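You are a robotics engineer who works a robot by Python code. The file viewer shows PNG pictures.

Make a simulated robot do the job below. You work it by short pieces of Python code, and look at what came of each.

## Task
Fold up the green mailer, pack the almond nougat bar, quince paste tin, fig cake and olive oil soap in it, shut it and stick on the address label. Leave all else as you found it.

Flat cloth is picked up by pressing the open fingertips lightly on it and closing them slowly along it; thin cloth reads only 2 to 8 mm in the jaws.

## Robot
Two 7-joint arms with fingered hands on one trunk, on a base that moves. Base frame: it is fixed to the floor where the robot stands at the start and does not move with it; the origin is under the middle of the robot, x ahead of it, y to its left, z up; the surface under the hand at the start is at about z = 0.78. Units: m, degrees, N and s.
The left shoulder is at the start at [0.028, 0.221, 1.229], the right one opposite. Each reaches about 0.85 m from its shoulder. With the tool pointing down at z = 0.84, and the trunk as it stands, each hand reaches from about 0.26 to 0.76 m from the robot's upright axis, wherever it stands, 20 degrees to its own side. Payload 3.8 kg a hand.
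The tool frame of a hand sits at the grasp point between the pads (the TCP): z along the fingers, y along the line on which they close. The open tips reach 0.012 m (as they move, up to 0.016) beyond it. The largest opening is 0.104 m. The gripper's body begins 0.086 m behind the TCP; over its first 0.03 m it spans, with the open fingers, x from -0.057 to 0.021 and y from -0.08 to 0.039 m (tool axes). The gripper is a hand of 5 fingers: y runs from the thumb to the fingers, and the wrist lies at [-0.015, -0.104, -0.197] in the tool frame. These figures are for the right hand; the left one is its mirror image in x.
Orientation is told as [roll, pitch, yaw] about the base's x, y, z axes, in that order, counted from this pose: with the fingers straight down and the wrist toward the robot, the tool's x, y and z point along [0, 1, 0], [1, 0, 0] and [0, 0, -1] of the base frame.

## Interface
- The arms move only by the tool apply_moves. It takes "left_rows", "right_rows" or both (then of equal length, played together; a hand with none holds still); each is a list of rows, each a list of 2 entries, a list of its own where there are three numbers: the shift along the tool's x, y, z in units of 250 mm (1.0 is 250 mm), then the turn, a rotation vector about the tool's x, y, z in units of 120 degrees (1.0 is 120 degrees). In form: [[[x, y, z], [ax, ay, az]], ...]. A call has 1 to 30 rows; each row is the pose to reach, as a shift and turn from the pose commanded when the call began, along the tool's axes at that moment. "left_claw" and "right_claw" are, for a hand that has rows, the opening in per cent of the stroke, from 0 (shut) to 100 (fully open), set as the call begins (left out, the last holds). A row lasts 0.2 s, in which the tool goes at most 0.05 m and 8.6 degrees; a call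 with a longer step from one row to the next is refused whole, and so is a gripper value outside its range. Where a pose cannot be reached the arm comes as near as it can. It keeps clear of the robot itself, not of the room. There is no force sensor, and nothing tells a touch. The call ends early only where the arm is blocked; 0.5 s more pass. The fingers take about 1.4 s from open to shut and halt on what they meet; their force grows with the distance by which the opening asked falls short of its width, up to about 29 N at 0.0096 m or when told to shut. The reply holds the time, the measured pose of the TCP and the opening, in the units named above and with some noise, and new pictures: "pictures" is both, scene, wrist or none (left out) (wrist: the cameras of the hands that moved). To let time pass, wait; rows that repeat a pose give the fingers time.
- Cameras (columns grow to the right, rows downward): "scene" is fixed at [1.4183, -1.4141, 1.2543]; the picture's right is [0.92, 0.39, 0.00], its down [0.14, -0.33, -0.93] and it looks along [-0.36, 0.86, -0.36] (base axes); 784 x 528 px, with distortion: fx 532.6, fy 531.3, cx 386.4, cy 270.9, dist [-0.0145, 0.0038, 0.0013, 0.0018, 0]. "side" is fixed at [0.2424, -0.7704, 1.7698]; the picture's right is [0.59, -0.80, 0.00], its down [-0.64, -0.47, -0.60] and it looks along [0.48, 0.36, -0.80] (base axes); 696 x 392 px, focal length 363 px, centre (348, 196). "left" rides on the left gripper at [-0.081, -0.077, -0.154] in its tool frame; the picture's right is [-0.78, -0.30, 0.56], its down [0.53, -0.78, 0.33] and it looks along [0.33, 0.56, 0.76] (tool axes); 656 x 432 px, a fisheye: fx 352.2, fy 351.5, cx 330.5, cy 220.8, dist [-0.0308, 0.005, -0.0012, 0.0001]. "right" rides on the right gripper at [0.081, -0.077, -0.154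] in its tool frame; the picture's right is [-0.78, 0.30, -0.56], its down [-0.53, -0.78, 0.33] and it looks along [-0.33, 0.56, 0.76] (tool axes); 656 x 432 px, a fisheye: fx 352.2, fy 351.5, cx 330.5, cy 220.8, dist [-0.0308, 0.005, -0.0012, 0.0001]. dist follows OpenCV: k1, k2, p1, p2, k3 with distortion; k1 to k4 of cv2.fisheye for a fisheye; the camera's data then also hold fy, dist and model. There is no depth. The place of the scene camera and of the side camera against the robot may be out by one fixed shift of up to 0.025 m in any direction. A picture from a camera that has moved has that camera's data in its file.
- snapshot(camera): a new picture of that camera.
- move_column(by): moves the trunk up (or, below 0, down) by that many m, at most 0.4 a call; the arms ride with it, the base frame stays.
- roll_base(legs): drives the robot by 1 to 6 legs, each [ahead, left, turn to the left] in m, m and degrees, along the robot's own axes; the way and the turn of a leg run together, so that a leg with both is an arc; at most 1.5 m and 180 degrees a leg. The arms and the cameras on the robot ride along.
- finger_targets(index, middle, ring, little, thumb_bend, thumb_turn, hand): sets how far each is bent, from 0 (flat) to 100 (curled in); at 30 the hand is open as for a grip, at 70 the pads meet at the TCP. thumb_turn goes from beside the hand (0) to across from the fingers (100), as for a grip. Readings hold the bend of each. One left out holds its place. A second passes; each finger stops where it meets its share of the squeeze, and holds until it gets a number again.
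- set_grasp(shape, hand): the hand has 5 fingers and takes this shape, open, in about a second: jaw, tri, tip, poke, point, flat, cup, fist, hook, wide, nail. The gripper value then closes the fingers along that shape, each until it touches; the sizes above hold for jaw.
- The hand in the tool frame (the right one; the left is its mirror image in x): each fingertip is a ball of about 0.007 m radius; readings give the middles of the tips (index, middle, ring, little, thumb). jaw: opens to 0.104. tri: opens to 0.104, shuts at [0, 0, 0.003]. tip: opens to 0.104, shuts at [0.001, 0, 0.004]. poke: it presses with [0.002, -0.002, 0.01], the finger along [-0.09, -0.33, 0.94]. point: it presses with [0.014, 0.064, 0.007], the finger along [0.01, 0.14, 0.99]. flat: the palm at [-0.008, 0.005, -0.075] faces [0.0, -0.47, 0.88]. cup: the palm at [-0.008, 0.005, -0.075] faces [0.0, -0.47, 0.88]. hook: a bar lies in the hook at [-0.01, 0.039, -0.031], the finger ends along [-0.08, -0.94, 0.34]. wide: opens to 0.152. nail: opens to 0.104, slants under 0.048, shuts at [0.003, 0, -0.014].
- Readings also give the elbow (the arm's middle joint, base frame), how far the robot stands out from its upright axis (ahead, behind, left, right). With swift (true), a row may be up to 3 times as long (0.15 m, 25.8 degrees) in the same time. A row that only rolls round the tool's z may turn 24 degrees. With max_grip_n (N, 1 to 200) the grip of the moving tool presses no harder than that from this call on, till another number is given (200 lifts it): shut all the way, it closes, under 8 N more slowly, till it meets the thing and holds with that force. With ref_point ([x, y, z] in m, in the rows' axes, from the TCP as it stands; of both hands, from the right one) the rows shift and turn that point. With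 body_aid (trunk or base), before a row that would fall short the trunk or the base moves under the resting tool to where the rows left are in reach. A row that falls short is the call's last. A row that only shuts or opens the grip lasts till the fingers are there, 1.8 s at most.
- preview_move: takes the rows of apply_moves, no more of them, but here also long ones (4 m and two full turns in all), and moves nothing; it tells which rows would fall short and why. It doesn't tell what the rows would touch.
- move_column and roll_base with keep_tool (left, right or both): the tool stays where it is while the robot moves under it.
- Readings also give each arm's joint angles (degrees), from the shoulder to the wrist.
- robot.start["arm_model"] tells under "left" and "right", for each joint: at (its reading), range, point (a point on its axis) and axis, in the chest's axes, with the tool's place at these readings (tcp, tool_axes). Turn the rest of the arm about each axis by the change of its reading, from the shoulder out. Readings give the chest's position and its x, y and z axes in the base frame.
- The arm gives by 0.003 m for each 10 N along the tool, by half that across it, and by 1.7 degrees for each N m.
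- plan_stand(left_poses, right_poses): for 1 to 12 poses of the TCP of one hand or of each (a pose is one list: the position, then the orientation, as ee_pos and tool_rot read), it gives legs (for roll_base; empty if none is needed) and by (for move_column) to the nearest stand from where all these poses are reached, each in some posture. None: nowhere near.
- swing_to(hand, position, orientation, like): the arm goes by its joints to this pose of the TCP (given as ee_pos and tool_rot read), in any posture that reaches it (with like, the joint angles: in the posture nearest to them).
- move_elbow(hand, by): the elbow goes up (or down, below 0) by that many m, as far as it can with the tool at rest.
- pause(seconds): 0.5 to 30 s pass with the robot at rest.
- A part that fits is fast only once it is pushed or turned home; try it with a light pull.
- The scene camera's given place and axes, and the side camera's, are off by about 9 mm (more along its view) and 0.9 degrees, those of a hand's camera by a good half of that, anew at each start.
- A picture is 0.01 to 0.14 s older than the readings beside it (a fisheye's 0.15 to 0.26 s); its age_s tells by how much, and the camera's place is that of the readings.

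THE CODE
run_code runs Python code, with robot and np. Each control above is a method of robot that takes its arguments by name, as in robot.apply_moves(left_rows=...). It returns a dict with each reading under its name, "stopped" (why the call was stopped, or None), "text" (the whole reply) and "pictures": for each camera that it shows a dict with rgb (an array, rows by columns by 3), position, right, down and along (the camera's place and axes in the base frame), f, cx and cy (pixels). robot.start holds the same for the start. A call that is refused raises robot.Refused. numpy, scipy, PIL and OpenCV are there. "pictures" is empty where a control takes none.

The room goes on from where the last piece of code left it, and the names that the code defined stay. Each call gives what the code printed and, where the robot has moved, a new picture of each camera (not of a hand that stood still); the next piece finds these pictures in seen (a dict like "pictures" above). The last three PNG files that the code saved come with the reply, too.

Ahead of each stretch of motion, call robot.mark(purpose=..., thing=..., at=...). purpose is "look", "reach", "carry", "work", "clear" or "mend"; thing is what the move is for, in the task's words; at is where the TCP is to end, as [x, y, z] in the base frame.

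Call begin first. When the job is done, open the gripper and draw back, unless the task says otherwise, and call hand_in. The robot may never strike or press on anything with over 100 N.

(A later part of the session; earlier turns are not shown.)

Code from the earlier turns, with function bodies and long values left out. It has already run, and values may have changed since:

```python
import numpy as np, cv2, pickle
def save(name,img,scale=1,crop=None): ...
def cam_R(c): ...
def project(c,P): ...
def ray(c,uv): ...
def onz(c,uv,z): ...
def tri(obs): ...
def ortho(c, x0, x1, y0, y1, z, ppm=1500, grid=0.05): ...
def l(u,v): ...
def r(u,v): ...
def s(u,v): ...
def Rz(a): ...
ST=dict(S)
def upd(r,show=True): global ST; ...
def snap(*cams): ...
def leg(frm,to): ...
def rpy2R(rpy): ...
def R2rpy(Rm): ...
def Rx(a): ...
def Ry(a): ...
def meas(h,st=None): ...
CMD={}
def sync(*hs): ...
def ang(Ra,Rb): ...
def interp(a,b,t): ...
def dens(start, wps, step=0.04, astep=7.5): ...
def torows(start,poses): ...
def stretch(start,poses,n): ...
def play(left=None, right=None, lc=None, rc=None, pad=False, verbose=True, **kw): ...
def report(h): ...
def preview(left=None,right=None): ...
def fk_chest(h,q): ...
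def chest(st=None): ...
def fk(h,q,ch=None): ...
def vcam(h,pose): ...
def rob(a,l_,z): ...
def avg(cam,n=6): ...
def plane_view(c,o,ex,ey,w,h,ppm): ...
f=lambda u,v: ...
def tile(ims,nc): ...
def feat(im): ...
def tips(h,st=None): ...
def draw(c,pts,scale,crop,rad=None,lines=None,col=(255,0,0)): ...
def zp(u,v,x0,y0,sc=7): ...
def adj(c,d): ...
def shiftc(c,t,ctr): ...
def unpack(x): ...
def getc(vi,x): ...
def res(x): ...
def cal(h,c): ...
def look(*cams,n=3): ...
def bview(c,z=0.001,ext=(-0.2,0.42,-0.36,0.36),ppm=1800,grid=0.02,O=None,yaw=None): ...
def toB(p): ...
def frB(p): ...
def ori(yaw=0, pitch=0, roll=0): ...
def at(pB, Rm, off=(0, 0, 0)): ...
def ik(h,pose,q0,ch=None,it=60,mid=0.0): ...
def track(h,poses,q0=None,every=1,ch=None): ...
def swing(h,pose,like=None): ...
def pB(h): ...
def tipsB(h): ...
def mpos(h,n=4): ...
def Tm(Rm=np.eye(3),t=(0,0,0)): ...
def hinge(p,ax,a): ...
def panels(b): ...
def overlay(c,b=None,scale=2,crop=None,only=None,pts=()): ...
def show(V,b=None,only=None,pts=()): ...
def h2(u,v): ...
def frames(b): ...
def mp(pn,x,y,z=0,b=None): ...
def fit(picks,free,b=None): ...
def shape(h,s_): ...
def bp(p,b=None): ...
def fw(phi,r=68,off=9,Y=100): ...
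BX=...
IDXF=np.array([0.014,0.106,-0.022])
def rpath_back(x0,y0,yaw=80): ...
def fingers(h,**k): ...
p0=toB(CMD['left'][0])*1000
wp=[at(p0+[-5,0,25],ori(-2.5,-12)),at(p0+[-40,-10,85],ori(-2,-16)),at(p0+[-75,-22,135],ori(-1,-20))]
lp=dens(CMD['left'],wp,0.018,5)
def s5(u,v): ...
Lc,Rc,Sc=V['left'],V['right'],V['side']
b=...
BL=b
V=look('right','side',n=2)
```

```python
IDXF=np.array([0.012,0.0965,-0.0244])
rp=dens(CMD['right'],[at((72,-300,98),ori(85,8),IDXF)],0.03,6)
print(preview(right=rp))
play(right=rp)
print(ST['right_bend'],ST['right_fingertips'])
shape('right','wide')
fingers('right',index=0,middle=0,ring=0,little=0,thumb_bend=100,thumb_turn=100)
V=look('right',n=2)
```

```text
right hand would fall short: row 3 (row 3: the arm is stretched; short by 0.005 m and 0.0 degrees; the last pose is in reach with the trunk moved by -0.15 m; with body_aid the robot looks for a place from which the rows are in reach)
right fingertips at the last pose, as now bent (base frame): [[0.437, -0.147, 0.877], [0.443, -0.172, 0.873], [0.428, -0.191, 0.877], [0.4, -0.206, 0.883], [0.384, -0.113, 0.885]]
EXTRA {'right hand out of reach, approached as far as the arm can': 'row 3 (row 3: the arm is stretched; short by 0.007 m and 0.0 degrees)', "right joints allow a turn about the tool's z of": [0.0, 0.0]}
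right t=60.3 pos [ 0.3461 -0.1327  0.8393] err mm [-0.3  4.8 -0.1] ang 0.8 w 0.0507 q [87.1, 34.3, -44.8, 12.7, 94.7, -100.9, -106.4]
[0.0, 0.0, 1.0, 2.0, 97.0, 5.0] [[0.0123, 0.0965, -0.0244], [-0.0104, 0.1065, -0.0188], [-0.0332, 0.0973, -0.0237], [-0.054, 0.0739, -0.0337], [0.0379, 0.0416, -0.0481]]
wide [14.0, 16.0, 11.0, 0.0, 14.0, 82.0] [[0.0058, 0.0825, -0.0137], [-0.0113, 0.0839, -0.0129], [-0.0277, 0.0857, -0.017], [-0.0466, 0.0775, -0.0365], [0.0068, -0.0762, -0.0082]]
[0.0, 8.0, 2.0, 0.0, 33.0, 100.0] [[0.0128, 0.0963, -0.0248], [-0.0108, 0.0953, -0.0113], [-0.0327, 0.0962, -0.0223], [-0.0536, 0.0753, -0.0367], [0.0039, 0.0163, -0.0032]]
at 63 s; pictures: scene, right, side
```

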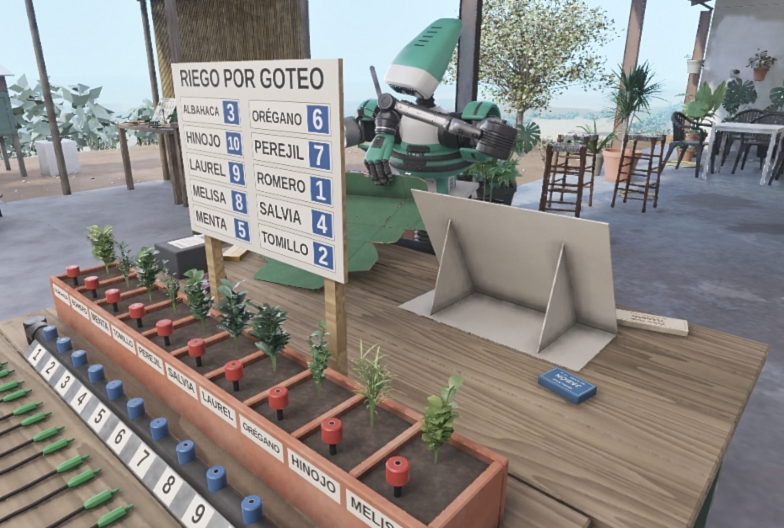

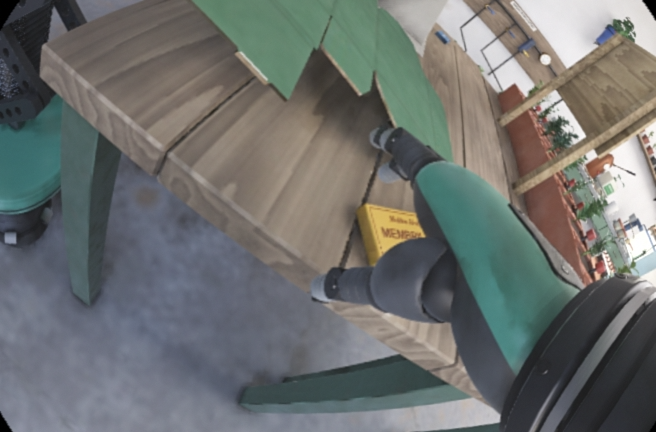

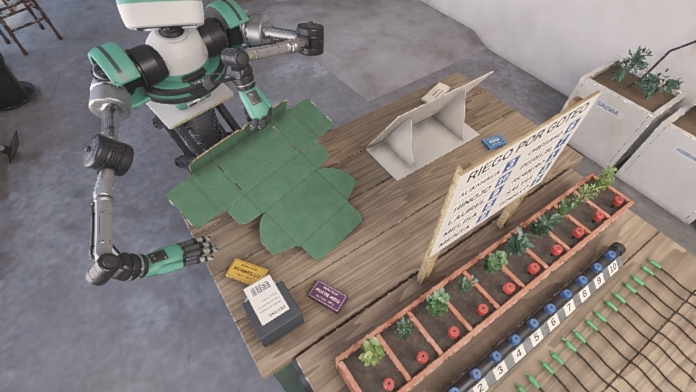

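```python
sync('right')
def ok(left=None,right=None):
    t_=preview(left,right)
    if 'every row is in reach' not in t_:
        print(t_); raise RuntimeError('out of reach')
_play=play
def play(left=None,right=None,check=True,**kw):
    if check:
        n=max(len(left or []),len(right or []))
        f_=lambda h,p:None if not p else ((p+[p[-1]]*(n-len(p))) if kw.get('pad') else stretch(CMD[h],p,n))
        L_,R_=f_('left',left),f_('right',right); k=int(np.ceil(n/30))
        sub=lambda p:None if not p else p[::-1][::k][::-1]
        ok(sub(L_),sub(R_))
    r=_play(left,right,**kw)
    for h in('left','right'):
        if any(k.startswith(h+' hand out of reach') for k in r) or r.get('stopped'): sync(h); print('synced',h)
    return r
import builtins
def print(*a,**k):
    if a and a[0]=='EXTRA':
        e={x:y for x,y in a[1].items() if 'joints allow' not in x}
        if not e: return
        a=('EXTRA',e)
    builtins.print(*a,**k)
p1=toB(CMD['left'][0])*1000
lp=dens(CMD['left'],[at(p1+[-3,-8,38],ori(-1,-23))],0.012,5)
rp=dens(CMD['right'],[at((62,-228,52),ori(82,8),IDXF)],0.025,6)
play(left=lp,right=rp)
print(ST['right_bend'],ST['right_fingertips']); print(tipsB('right'))
V=look('right','side',n=2)
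b=dict(BL,x=-88,y=-22,z=147,pitch=23)
show(V,b)
```

```text
left t=64.1 pos [0.7789 0.0105 1.0124] err mm [-0.3 -1.1 -1.6] ang 0.3 w 0.0 q [111.7, 30.6, -77.1, 113.3, 91.7, -101.2, 81.7]
right t=64.1 pos [ 0.4187 -0.1312  0.7946] err mm [-1.   1.5  1.2] ang 0.3 w 0.0479 q [65.4, 44.3, -41.3, 52.6, 102.0, -87.1, -85.7]
[0.0, 0.0, 1.0, 0.0, 100.0, 49.0] [[0.0128, 0.0963, -0.0248], [-0.0105, 0.1056, -0.0188], [-0.0334, 0.0963, -0.0238], [-0.0526, 0.0768, -0.0377], [0.0193, 0.0334, -0.0318]]
Traceback (most recent call last):
  File "code36", line 30, in <module>
    print(ST['right_bend'],ST['right_fingertips']); print(tipsB('right'))
                                                    ~~~~~^^^^^^^^^^^^^^^^
  File "code36", line 21, in print
    if a and a[0]=='EXTRA':
             ^^^^^^^^^^^^^
ValueError: The truth value of an array with more than one element is ambiguous. Use a.any() or a.all()
at 64 s; pictures: scene, right, left, side
```

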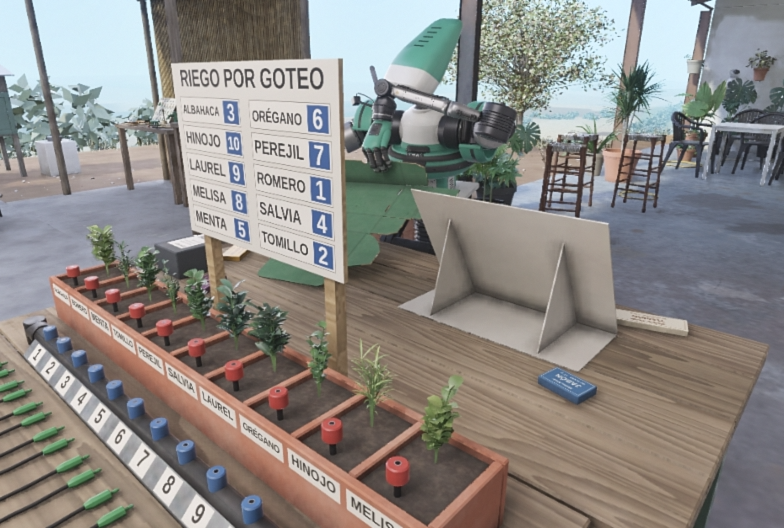

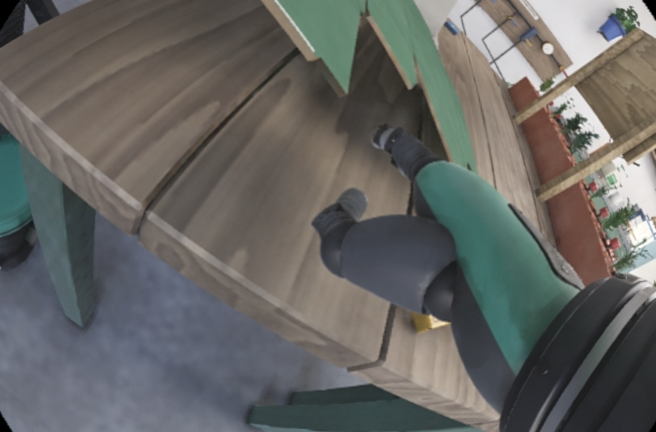

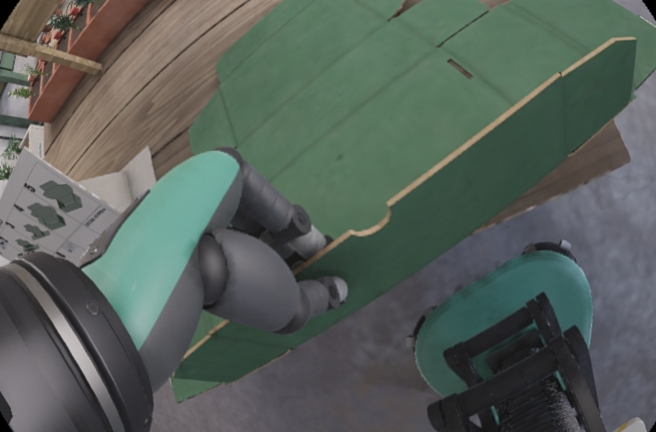

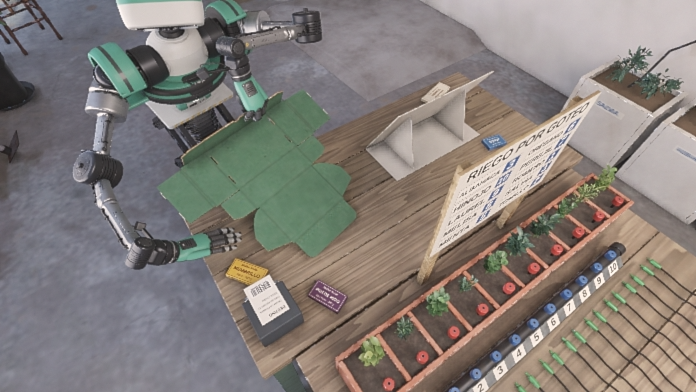

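```python
def print(*a,**k):
    if a and isinstance(a[0],str) and a[0]=='EXTRA':
        e={x:y for x,y in a[1].items() if 'joints allow' not in x}
        if not e: return
        a=('EXTRA',e)
    builtins.print(*a,**k)
print(tipsB('right'))
V=look('left','right','side',n=2)
b=dict(BL,x=-88,y=-22,z=147,pitch=23)
show(V,b)
```

```text
[[  59.7 -229.2   53.3]
 [  84.1 -222.5   48.5]
 [ 105.4 -235.4   52.1]
 [ 121.6 -259.    63.2]
 [  44.6 -291.    51.7]]
at 64 s; pictures: a.png, b.png, c.png
```

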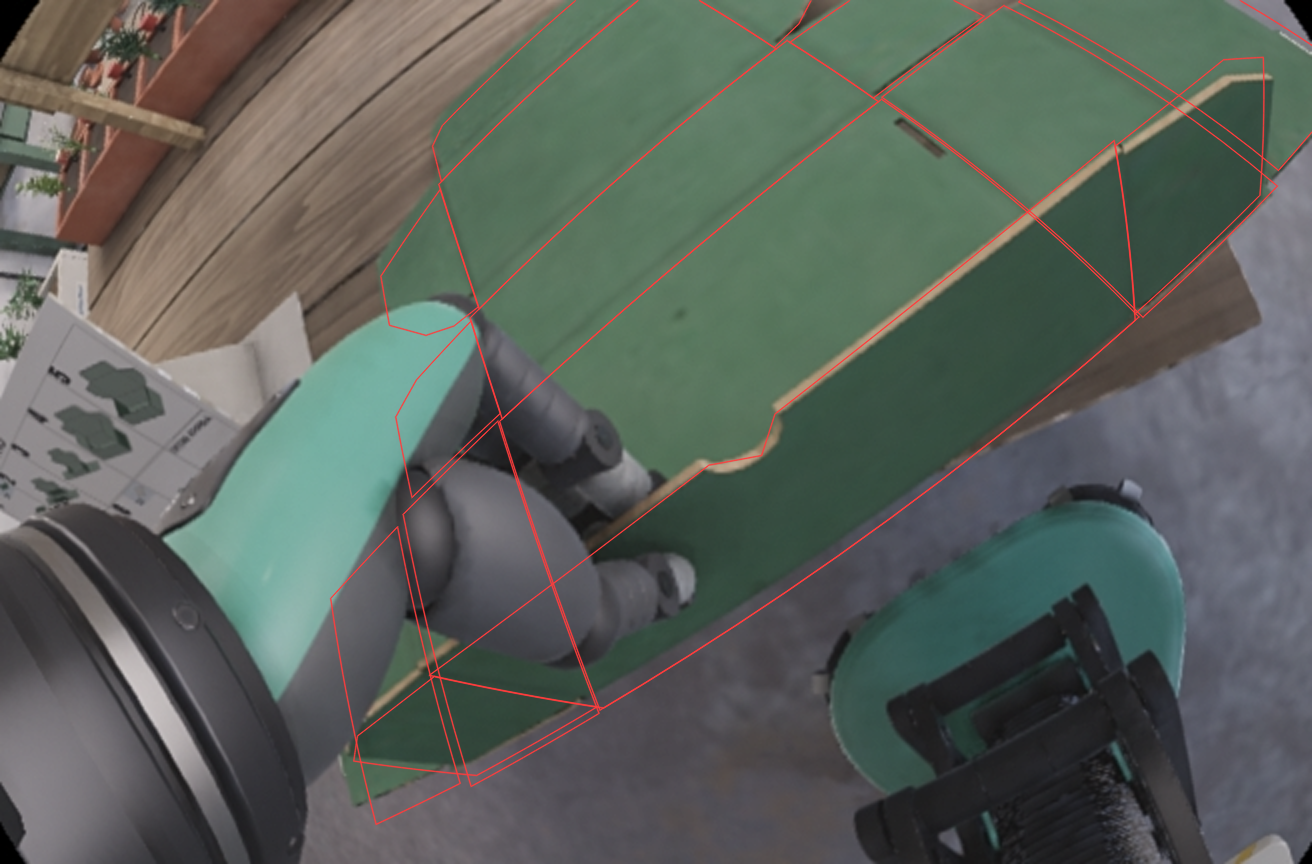

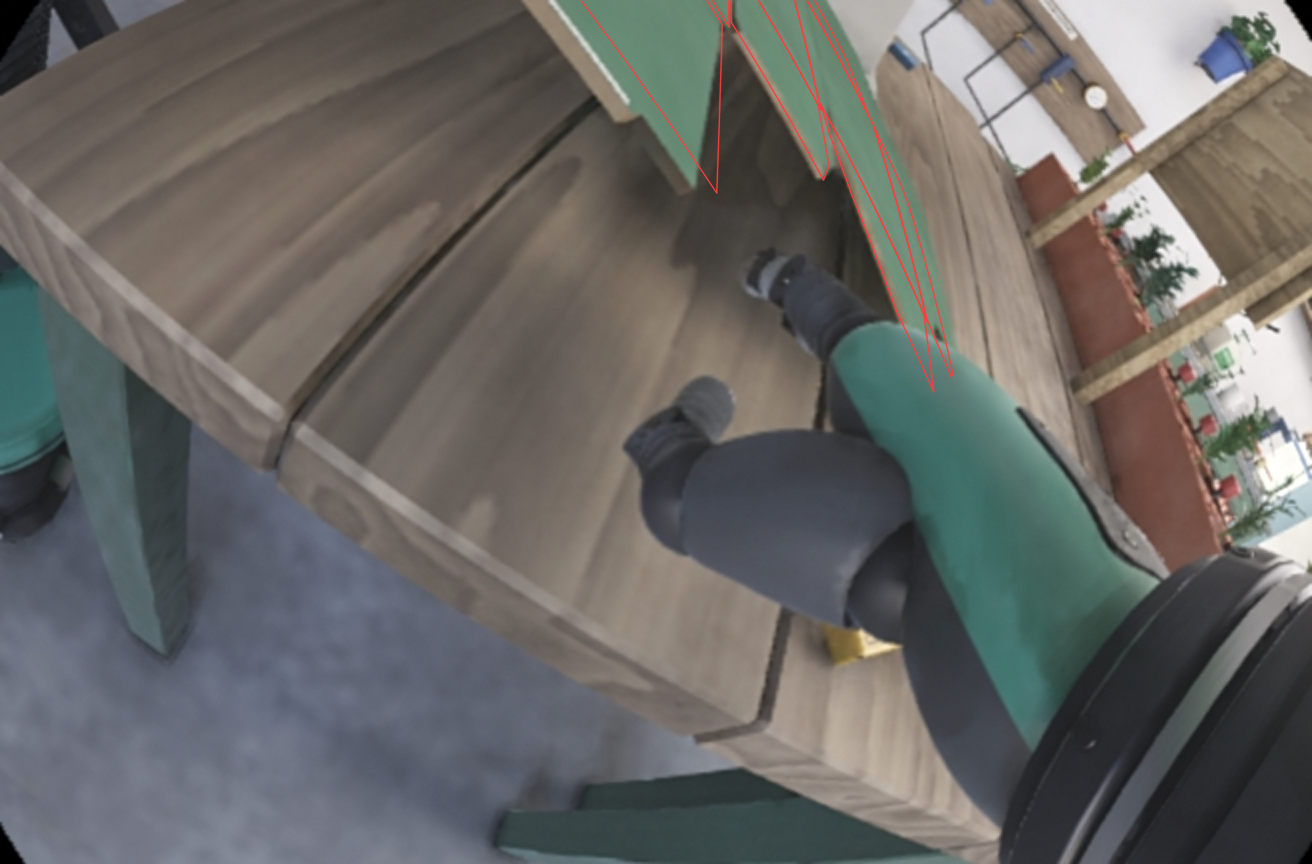

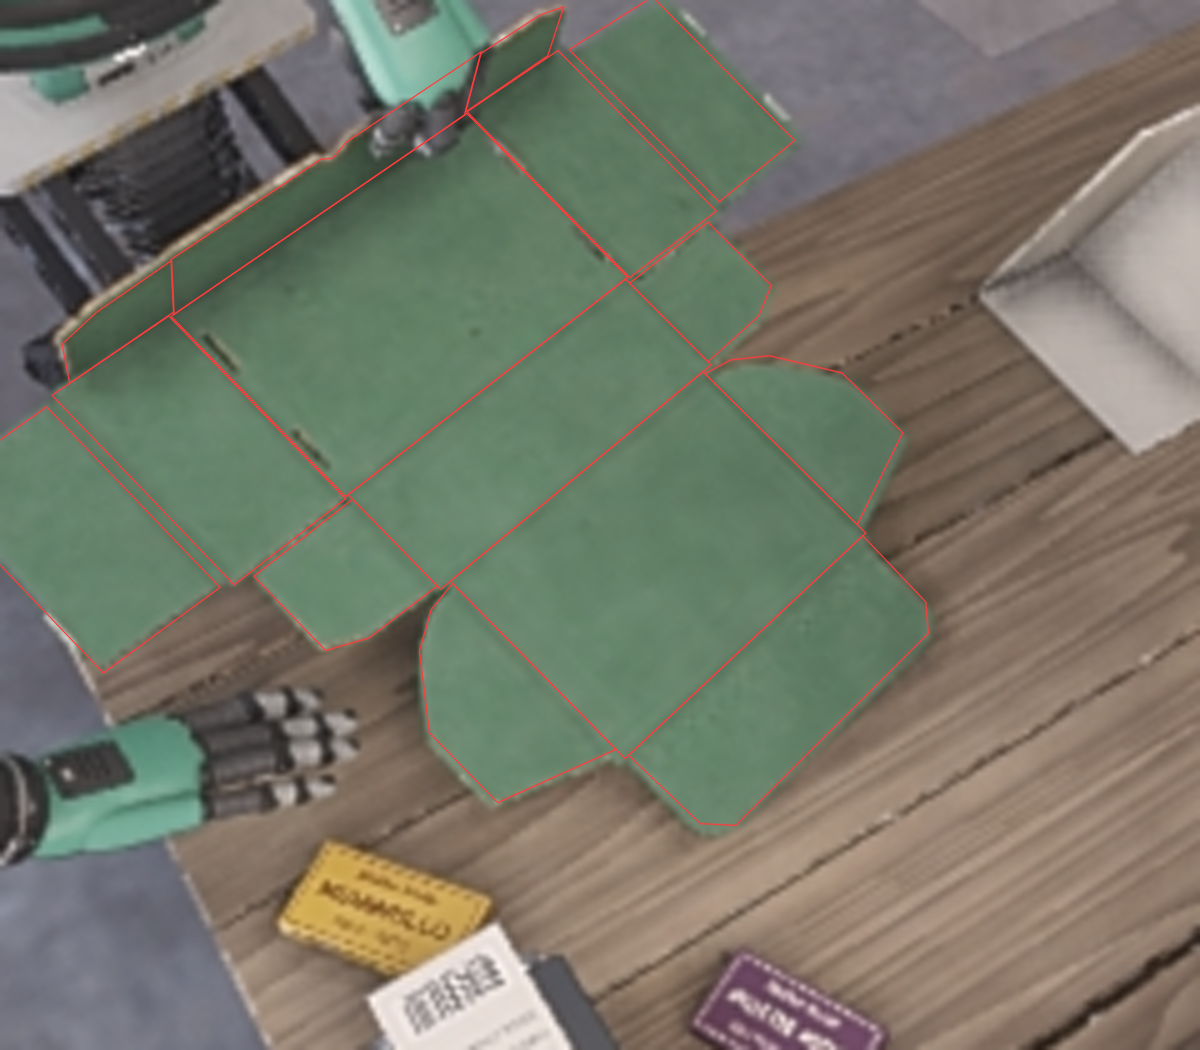

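```python
rp=dens(CMD['right'],[at((46,-200,44),ori(84,12),IDXF),at((46,-118,42),ori(86,12),IDXF)],0.025,6)
robot.mark(purpose='reach',thing='green mailer back wall',at=rp[-1][0].tolist())
play(right=rp)
tb=dict(BX,x=-72,y=-36,yaw=2,F=98)
g=mp('F',-140,43,-1,tb); print(g)
lp=dens(CMD['left'],[at(g+[8,6,80],ori(0,-15)),at(g+[-8,0,2],ori(1,-4))],0.018,5)
rp=dens(CMD['right'],[at((77,-125,37),ori(87,3),IDXF)],0.01,3)
robot.mark(purpose='carry',thing='green mailer',at=lp[-1][0].tolist())
play(left=lp,right=rp)
V=look('left','right','side',n=2)
b=dict(tb,z=16,pitch=-10,roll=-4)
show(V,b)
```

```text
right t=65.9 pos [ 0.534  -0.1371  0.7771] err mm [1.1 2.  0. ] ang 0.4 w 0.0503 q [59.0, 39.1, -40.8, 64.7, 101.4, -80.4, -78.6]
[-144.9578    4.4785   62.5455]
left t=68.6 pos [0.772  0.0343 0.8419] err mm [ 0.4  0.1 -1.6] ang 0.2 w 0.0 q [99.3, 29.9, -99.4, 132.7, 49.9, -92.3, 105.5]
right t=68.6 pos [ 0.5168 -0.1681  0.7867] err mm [0.9 1.2 0.1] ang 0.2 w 0.0517 q [68.9, 33.3, -45.8, 53.6, 93.5, -84.3, -79.1]
at 69 s; pictures: scene, right, left, side, a.png, b.png, c.png
```

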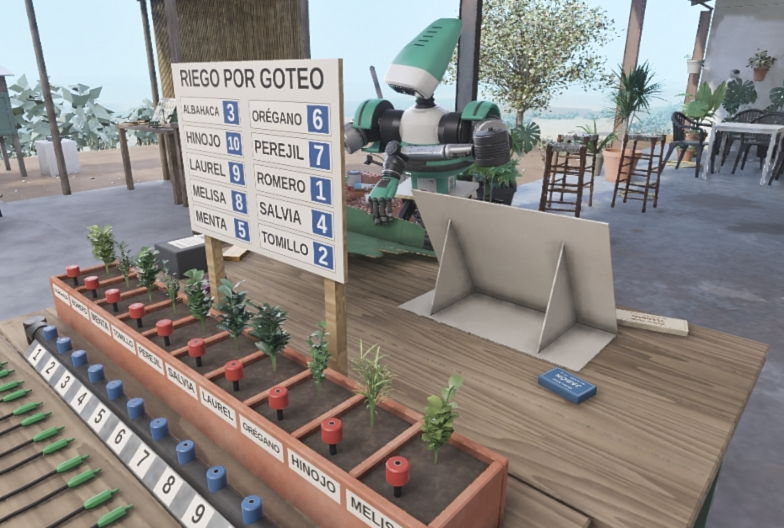

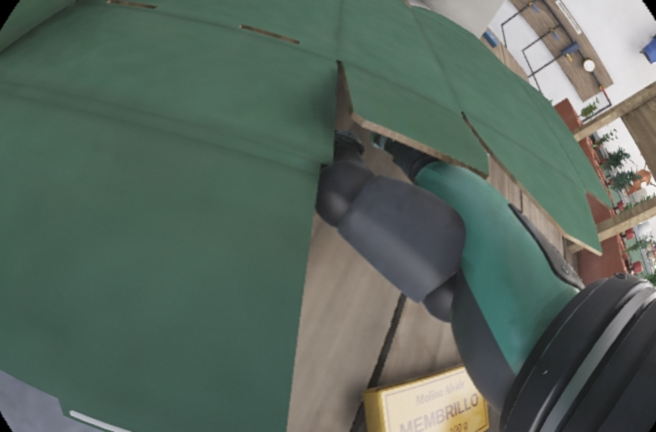

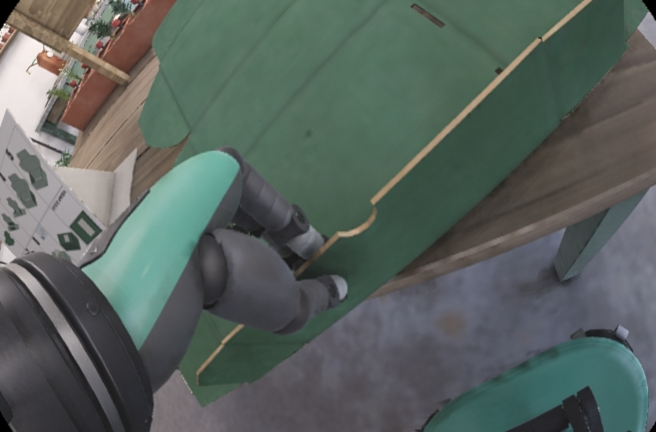

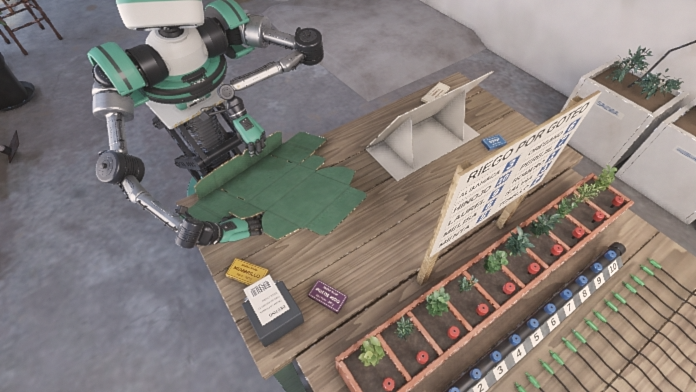

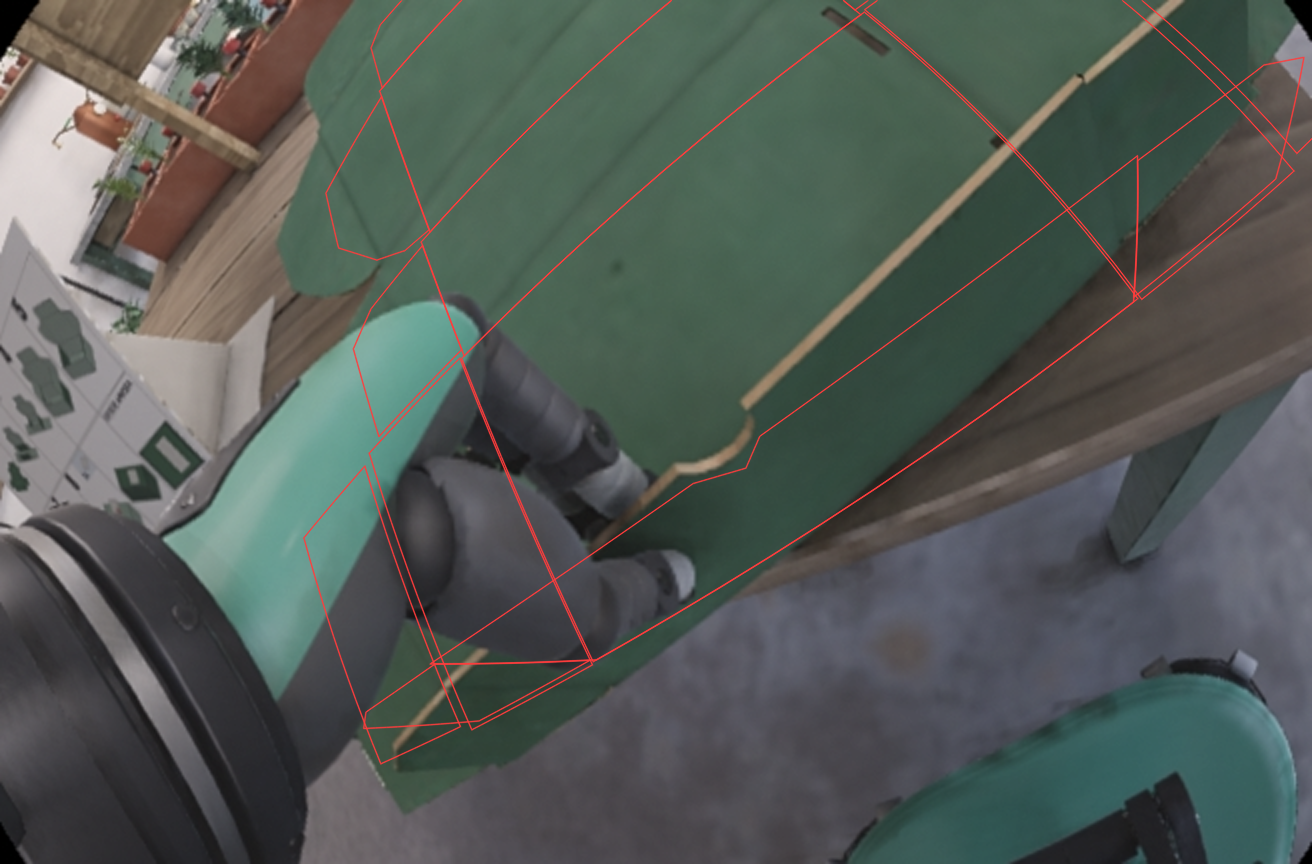

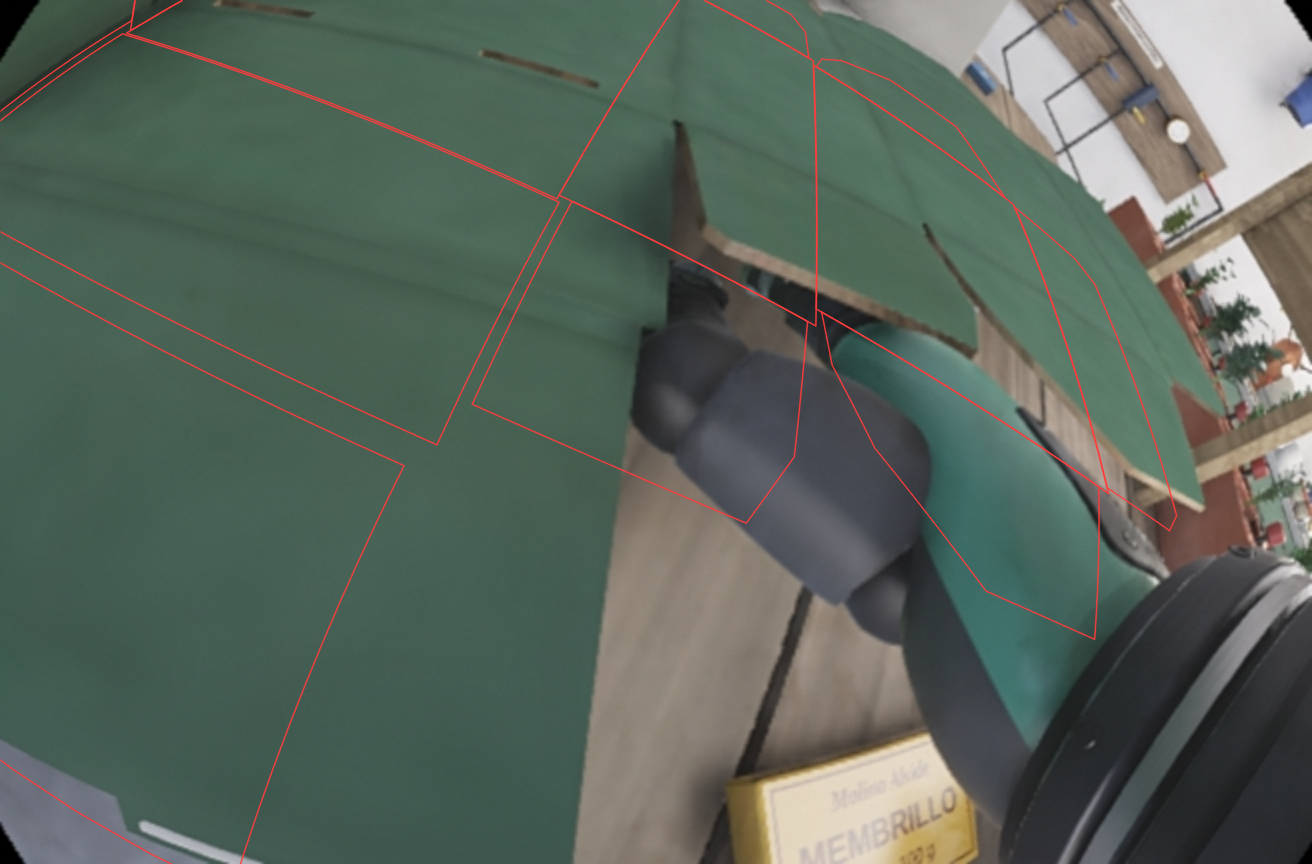

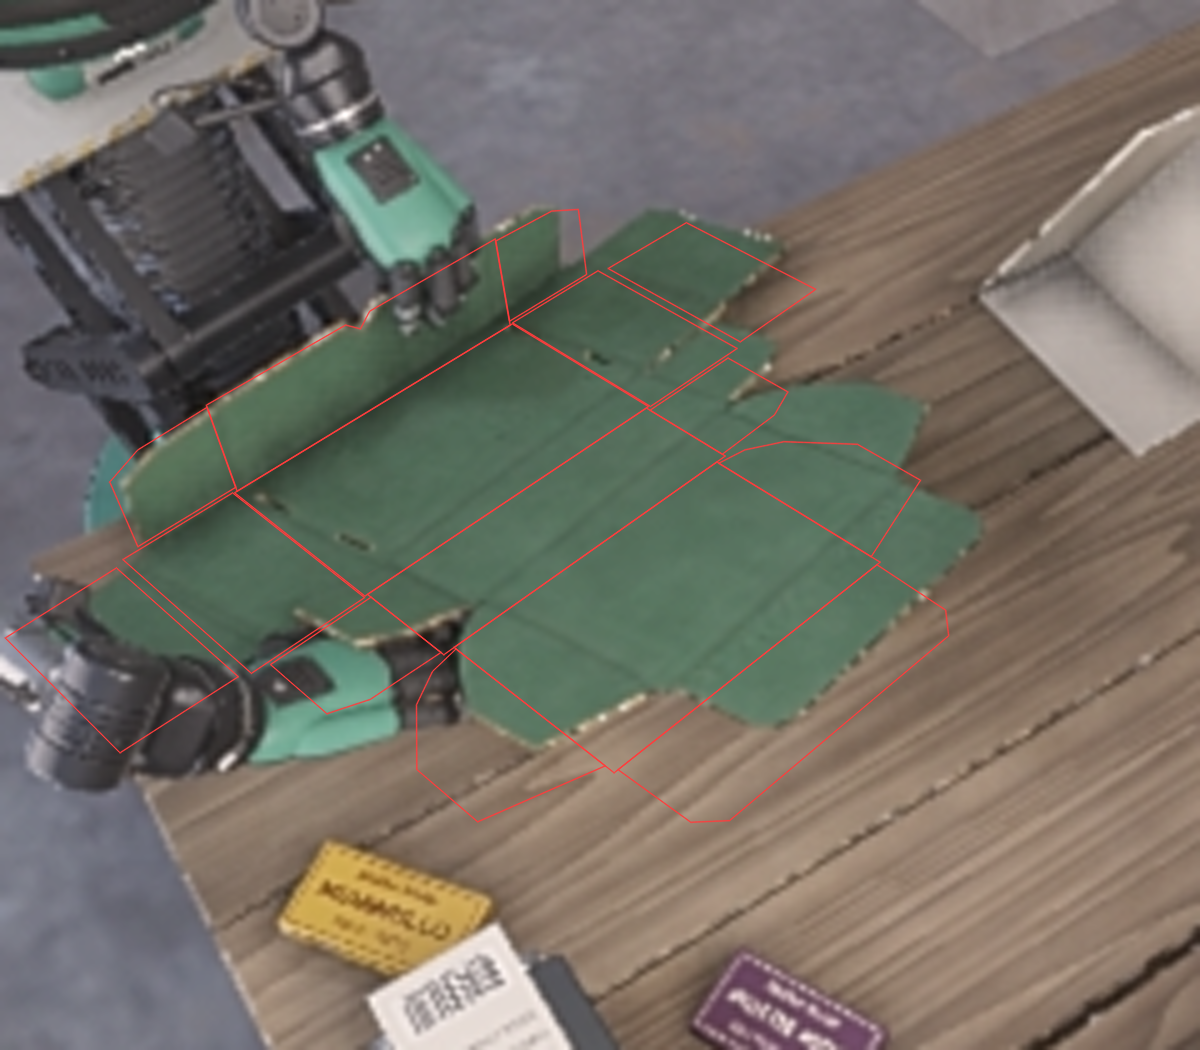

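```python
Lc,Rc,Sc=V['left'],V['right'],V['side']
b=fit([(Lc,h2(856,31),'base',(42.5,-118)),(Lc,h2(617,266),'base',(43,12.5)),(Lc,h2(746,405),'F',(-161,-11)),(Lc,h2(676,467),'F',(-161,11)),(Lc,h2(1081,77),'F',(-161,-120)),(Lc,h2(405,812),'iL',(-74,296)),(Lc,h2(378,262),'lid',(163,113)),
 (Rc,h2(540,68),'base',(42.5,-118)),(Rc,h2(264,8),'base',(-42.5,-118)),(Rc,h2(677,122),'base',(81,-122)),(Rc,h2(926,226),'lid',(163,-113)),(Rc,h2(706,229),'eBR',(83,-194)),(Rc,h2(1201,505),'dR',(284,-186)),(Rc,h2(643,328),'sR',(80,-208)),
 (Sc,s5(731,403),'lid',(163,113)),(Sc,s5(685,692),'lid',(317,-110)),(Sc,s5(915,487),'lid',(317,110)),(Sc,s5(785,245),'iL',(74,296)),(Sc,s5(772,724),'tuck',(389,-102)),(Sc,s5(980,522),'tuck',(389,102)),(Sc,s5(540,746),'dR',(284,-186))],
 ['x','y','z','yaw','pitch','roll','F','Bk','lid','sL','sR','eBR','dR'],dict(b,yaw=12))
BL=b
T=frames(b)
print(ST['right_bend'],ST['right_fingertips'])
print('right tips in back wall frame',np.round([(np.linalg.inv(T['Bk'])@np.array([*p,1]))[:3] for p in tipsB('right')]))
for n_,xy in(('base',(-79,-122)),('base',(-79,122)),('base',(79,-122)),('base',(79,122)),('iR',(74,-296)),('iR',(-74,-296)),('iL',(74,296)),('iL',(-74,296)),('tuck',(394,92))): print(n_,xy,mp(n_,*xy,b=b).round())
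show({'side':Sc,'right':Rc},b)
```

```text
{'x': -71.8, 'y': -31.2, 'z': 31.9, 'yaw': 9.6, 'pitch': -15.9, 'roll': -7.7, 'F': 105.7, 'Bk': -5.0, 'lid': 2.8, 'sL': 2.5, 'sR': 1.4, 'eBR': 11.5, 'dR': -0.5} res [-3.  -6.2 -1.2 -3.1 -1.6  0.3  0.3  0.9 -0.1 -0.7 -0.3 -0.4 -0.1  0.1 -1.6  2.5 -3.2  6.2 -1.6 -1.  -6.6 -1.1 -0.3 -0.1  0.  -0.2  5.4  0.5 -1.   2.  -2.4
 -0.6 -2.5 -0.9  1.4  0.3  1.2  0.5  1.5  0.4 -0.3  1. ]
[0.0, 0.0, 1.0, 0.0, 99.0, 3.0] [[0.0128, 0.0963, -0.0248], [-0.0105, 0.1056, -0.0188], [-0.0334, 0.0963, -0.0238], [-0.0526, 0.0768, -0.0377], [0.0439, 0.0435, -0.0484]]
right tips in back wall frame [[ 129. -111.  -41.]
 [ 153. -105.  -50.]
 [ 174. -119.  -52.]
 [ 190. -144.  -45.]
 [  93. -161.  -19.]]
base (-79, -122) [-131. -164.   26.]
base (-79, 122) [-162.   76.   -5.]
base (79, -122) [  19. -138.   69.]
base (79, 122) [-13. 101.  38.]
iR (74, -296) [  35. -310.   94.]
iR (-74, -296) [-105. -334.   54.]
iL (74, 296) [-42. 272.  21.]
iL (-74, 296) [-182.  248.  -19.]
tuck (394, 92) [294. 121. 112.]
at 69 s; pictures: a.png, b.png
```

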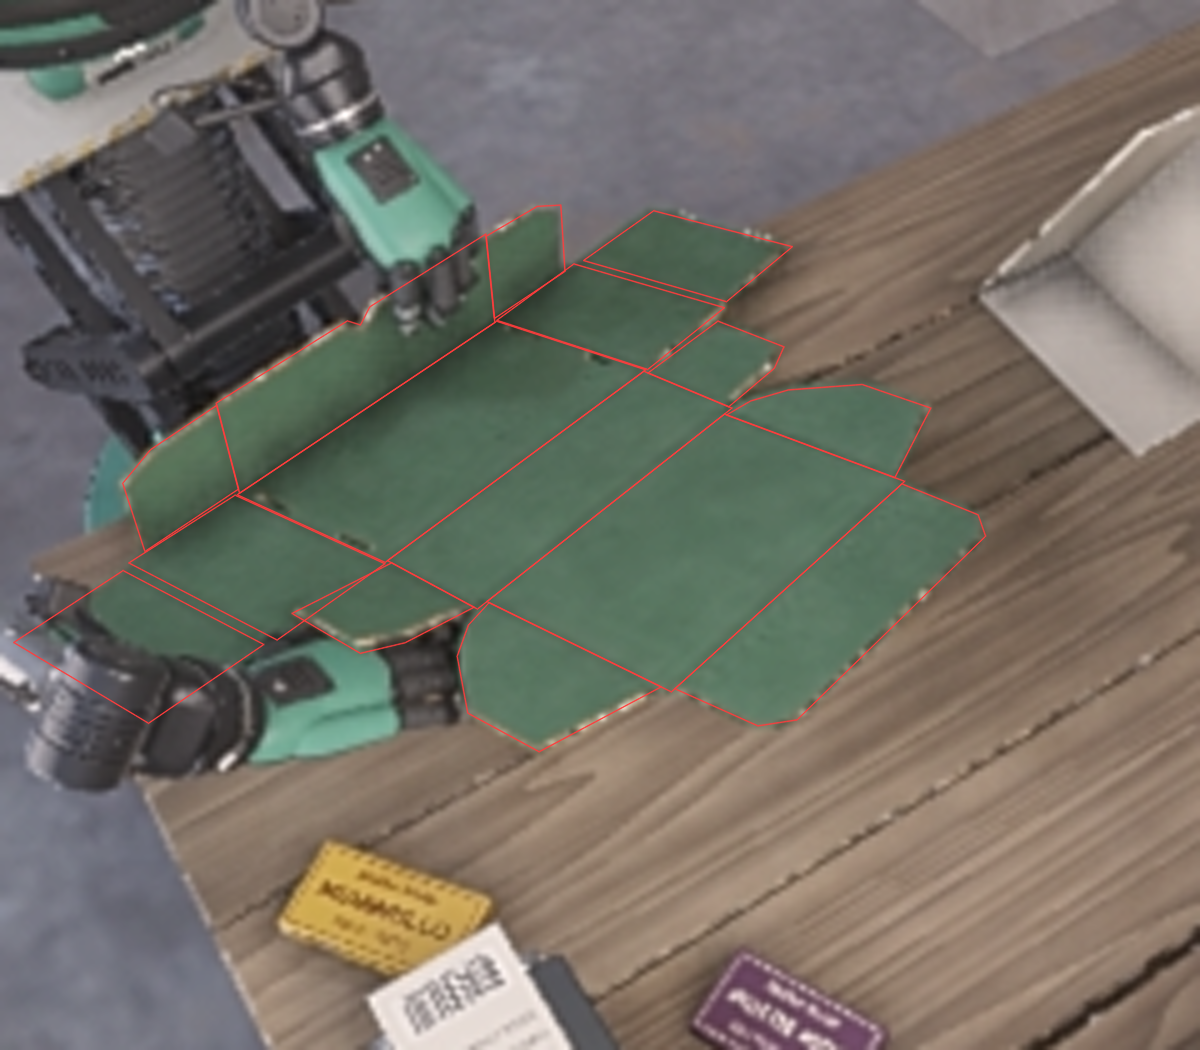

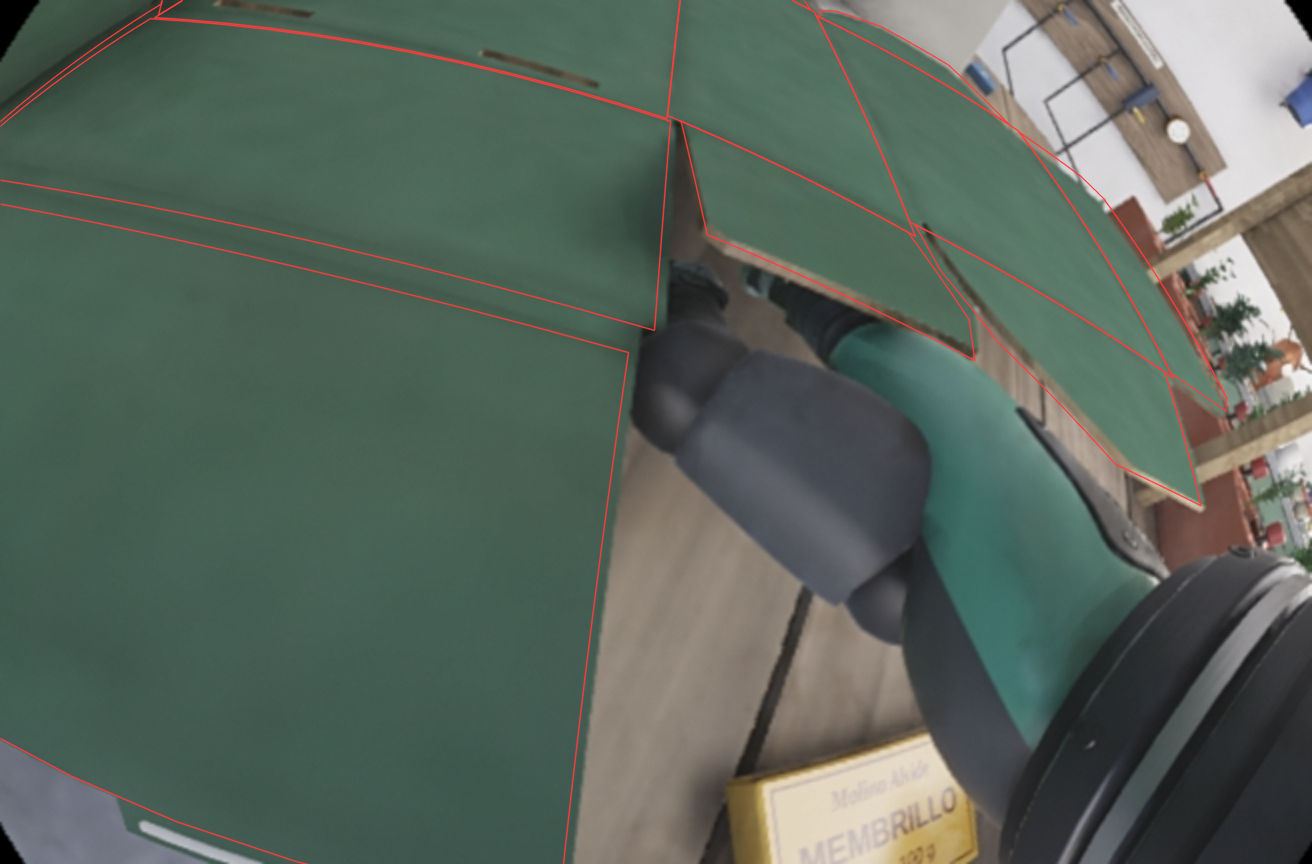

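```python
IDXF=np.array([0.0128,0.0963,-0.0248])
p1=toB(CMD['left'][0])*1000
lp=dens(CMD['left'],[at(p1+[-25,2,-1],ori(-4,-4))],0.005,3)
rp=dens(CMD['right'],[at((92,-138,36),ori(87,9),IDXF),at((100,-150,30),ori(86,14),IDXF)],0.006,3)
robot.mark(purpose='mend',thing='green mailer back wall',at=rp[-1][0].tolist())
play(left=lp,right=rp)
V=look('left','right','side',n=2)
b=dict(BL,x=-97,y=-33,z=16,pitch=-9,roll=-3,yaw=5,eBR=0,Bk=0,lid=0)
show(V,b)
```

```text
left t=71.1 pos [0.7769 0.0581 0.8411] err mm [-0.2 -0.6 -1.4] ang 0.3 w 0.0 q [99.7, 31.0, -100.6, 137.4, 48.9, -91.4, 104.7]
right t=71.1 pos [ 0.4967 -0.1875  0.7614] err mm [ 1.3  1.9 -0.2] ang 0.2 w 0.05 q [76.3, 23.2, -43.6, 20.5, 99.9, -87.3, -100.7]
at 71 s; pictures: scene, right, left, side, a.png, b.png, c.png
```

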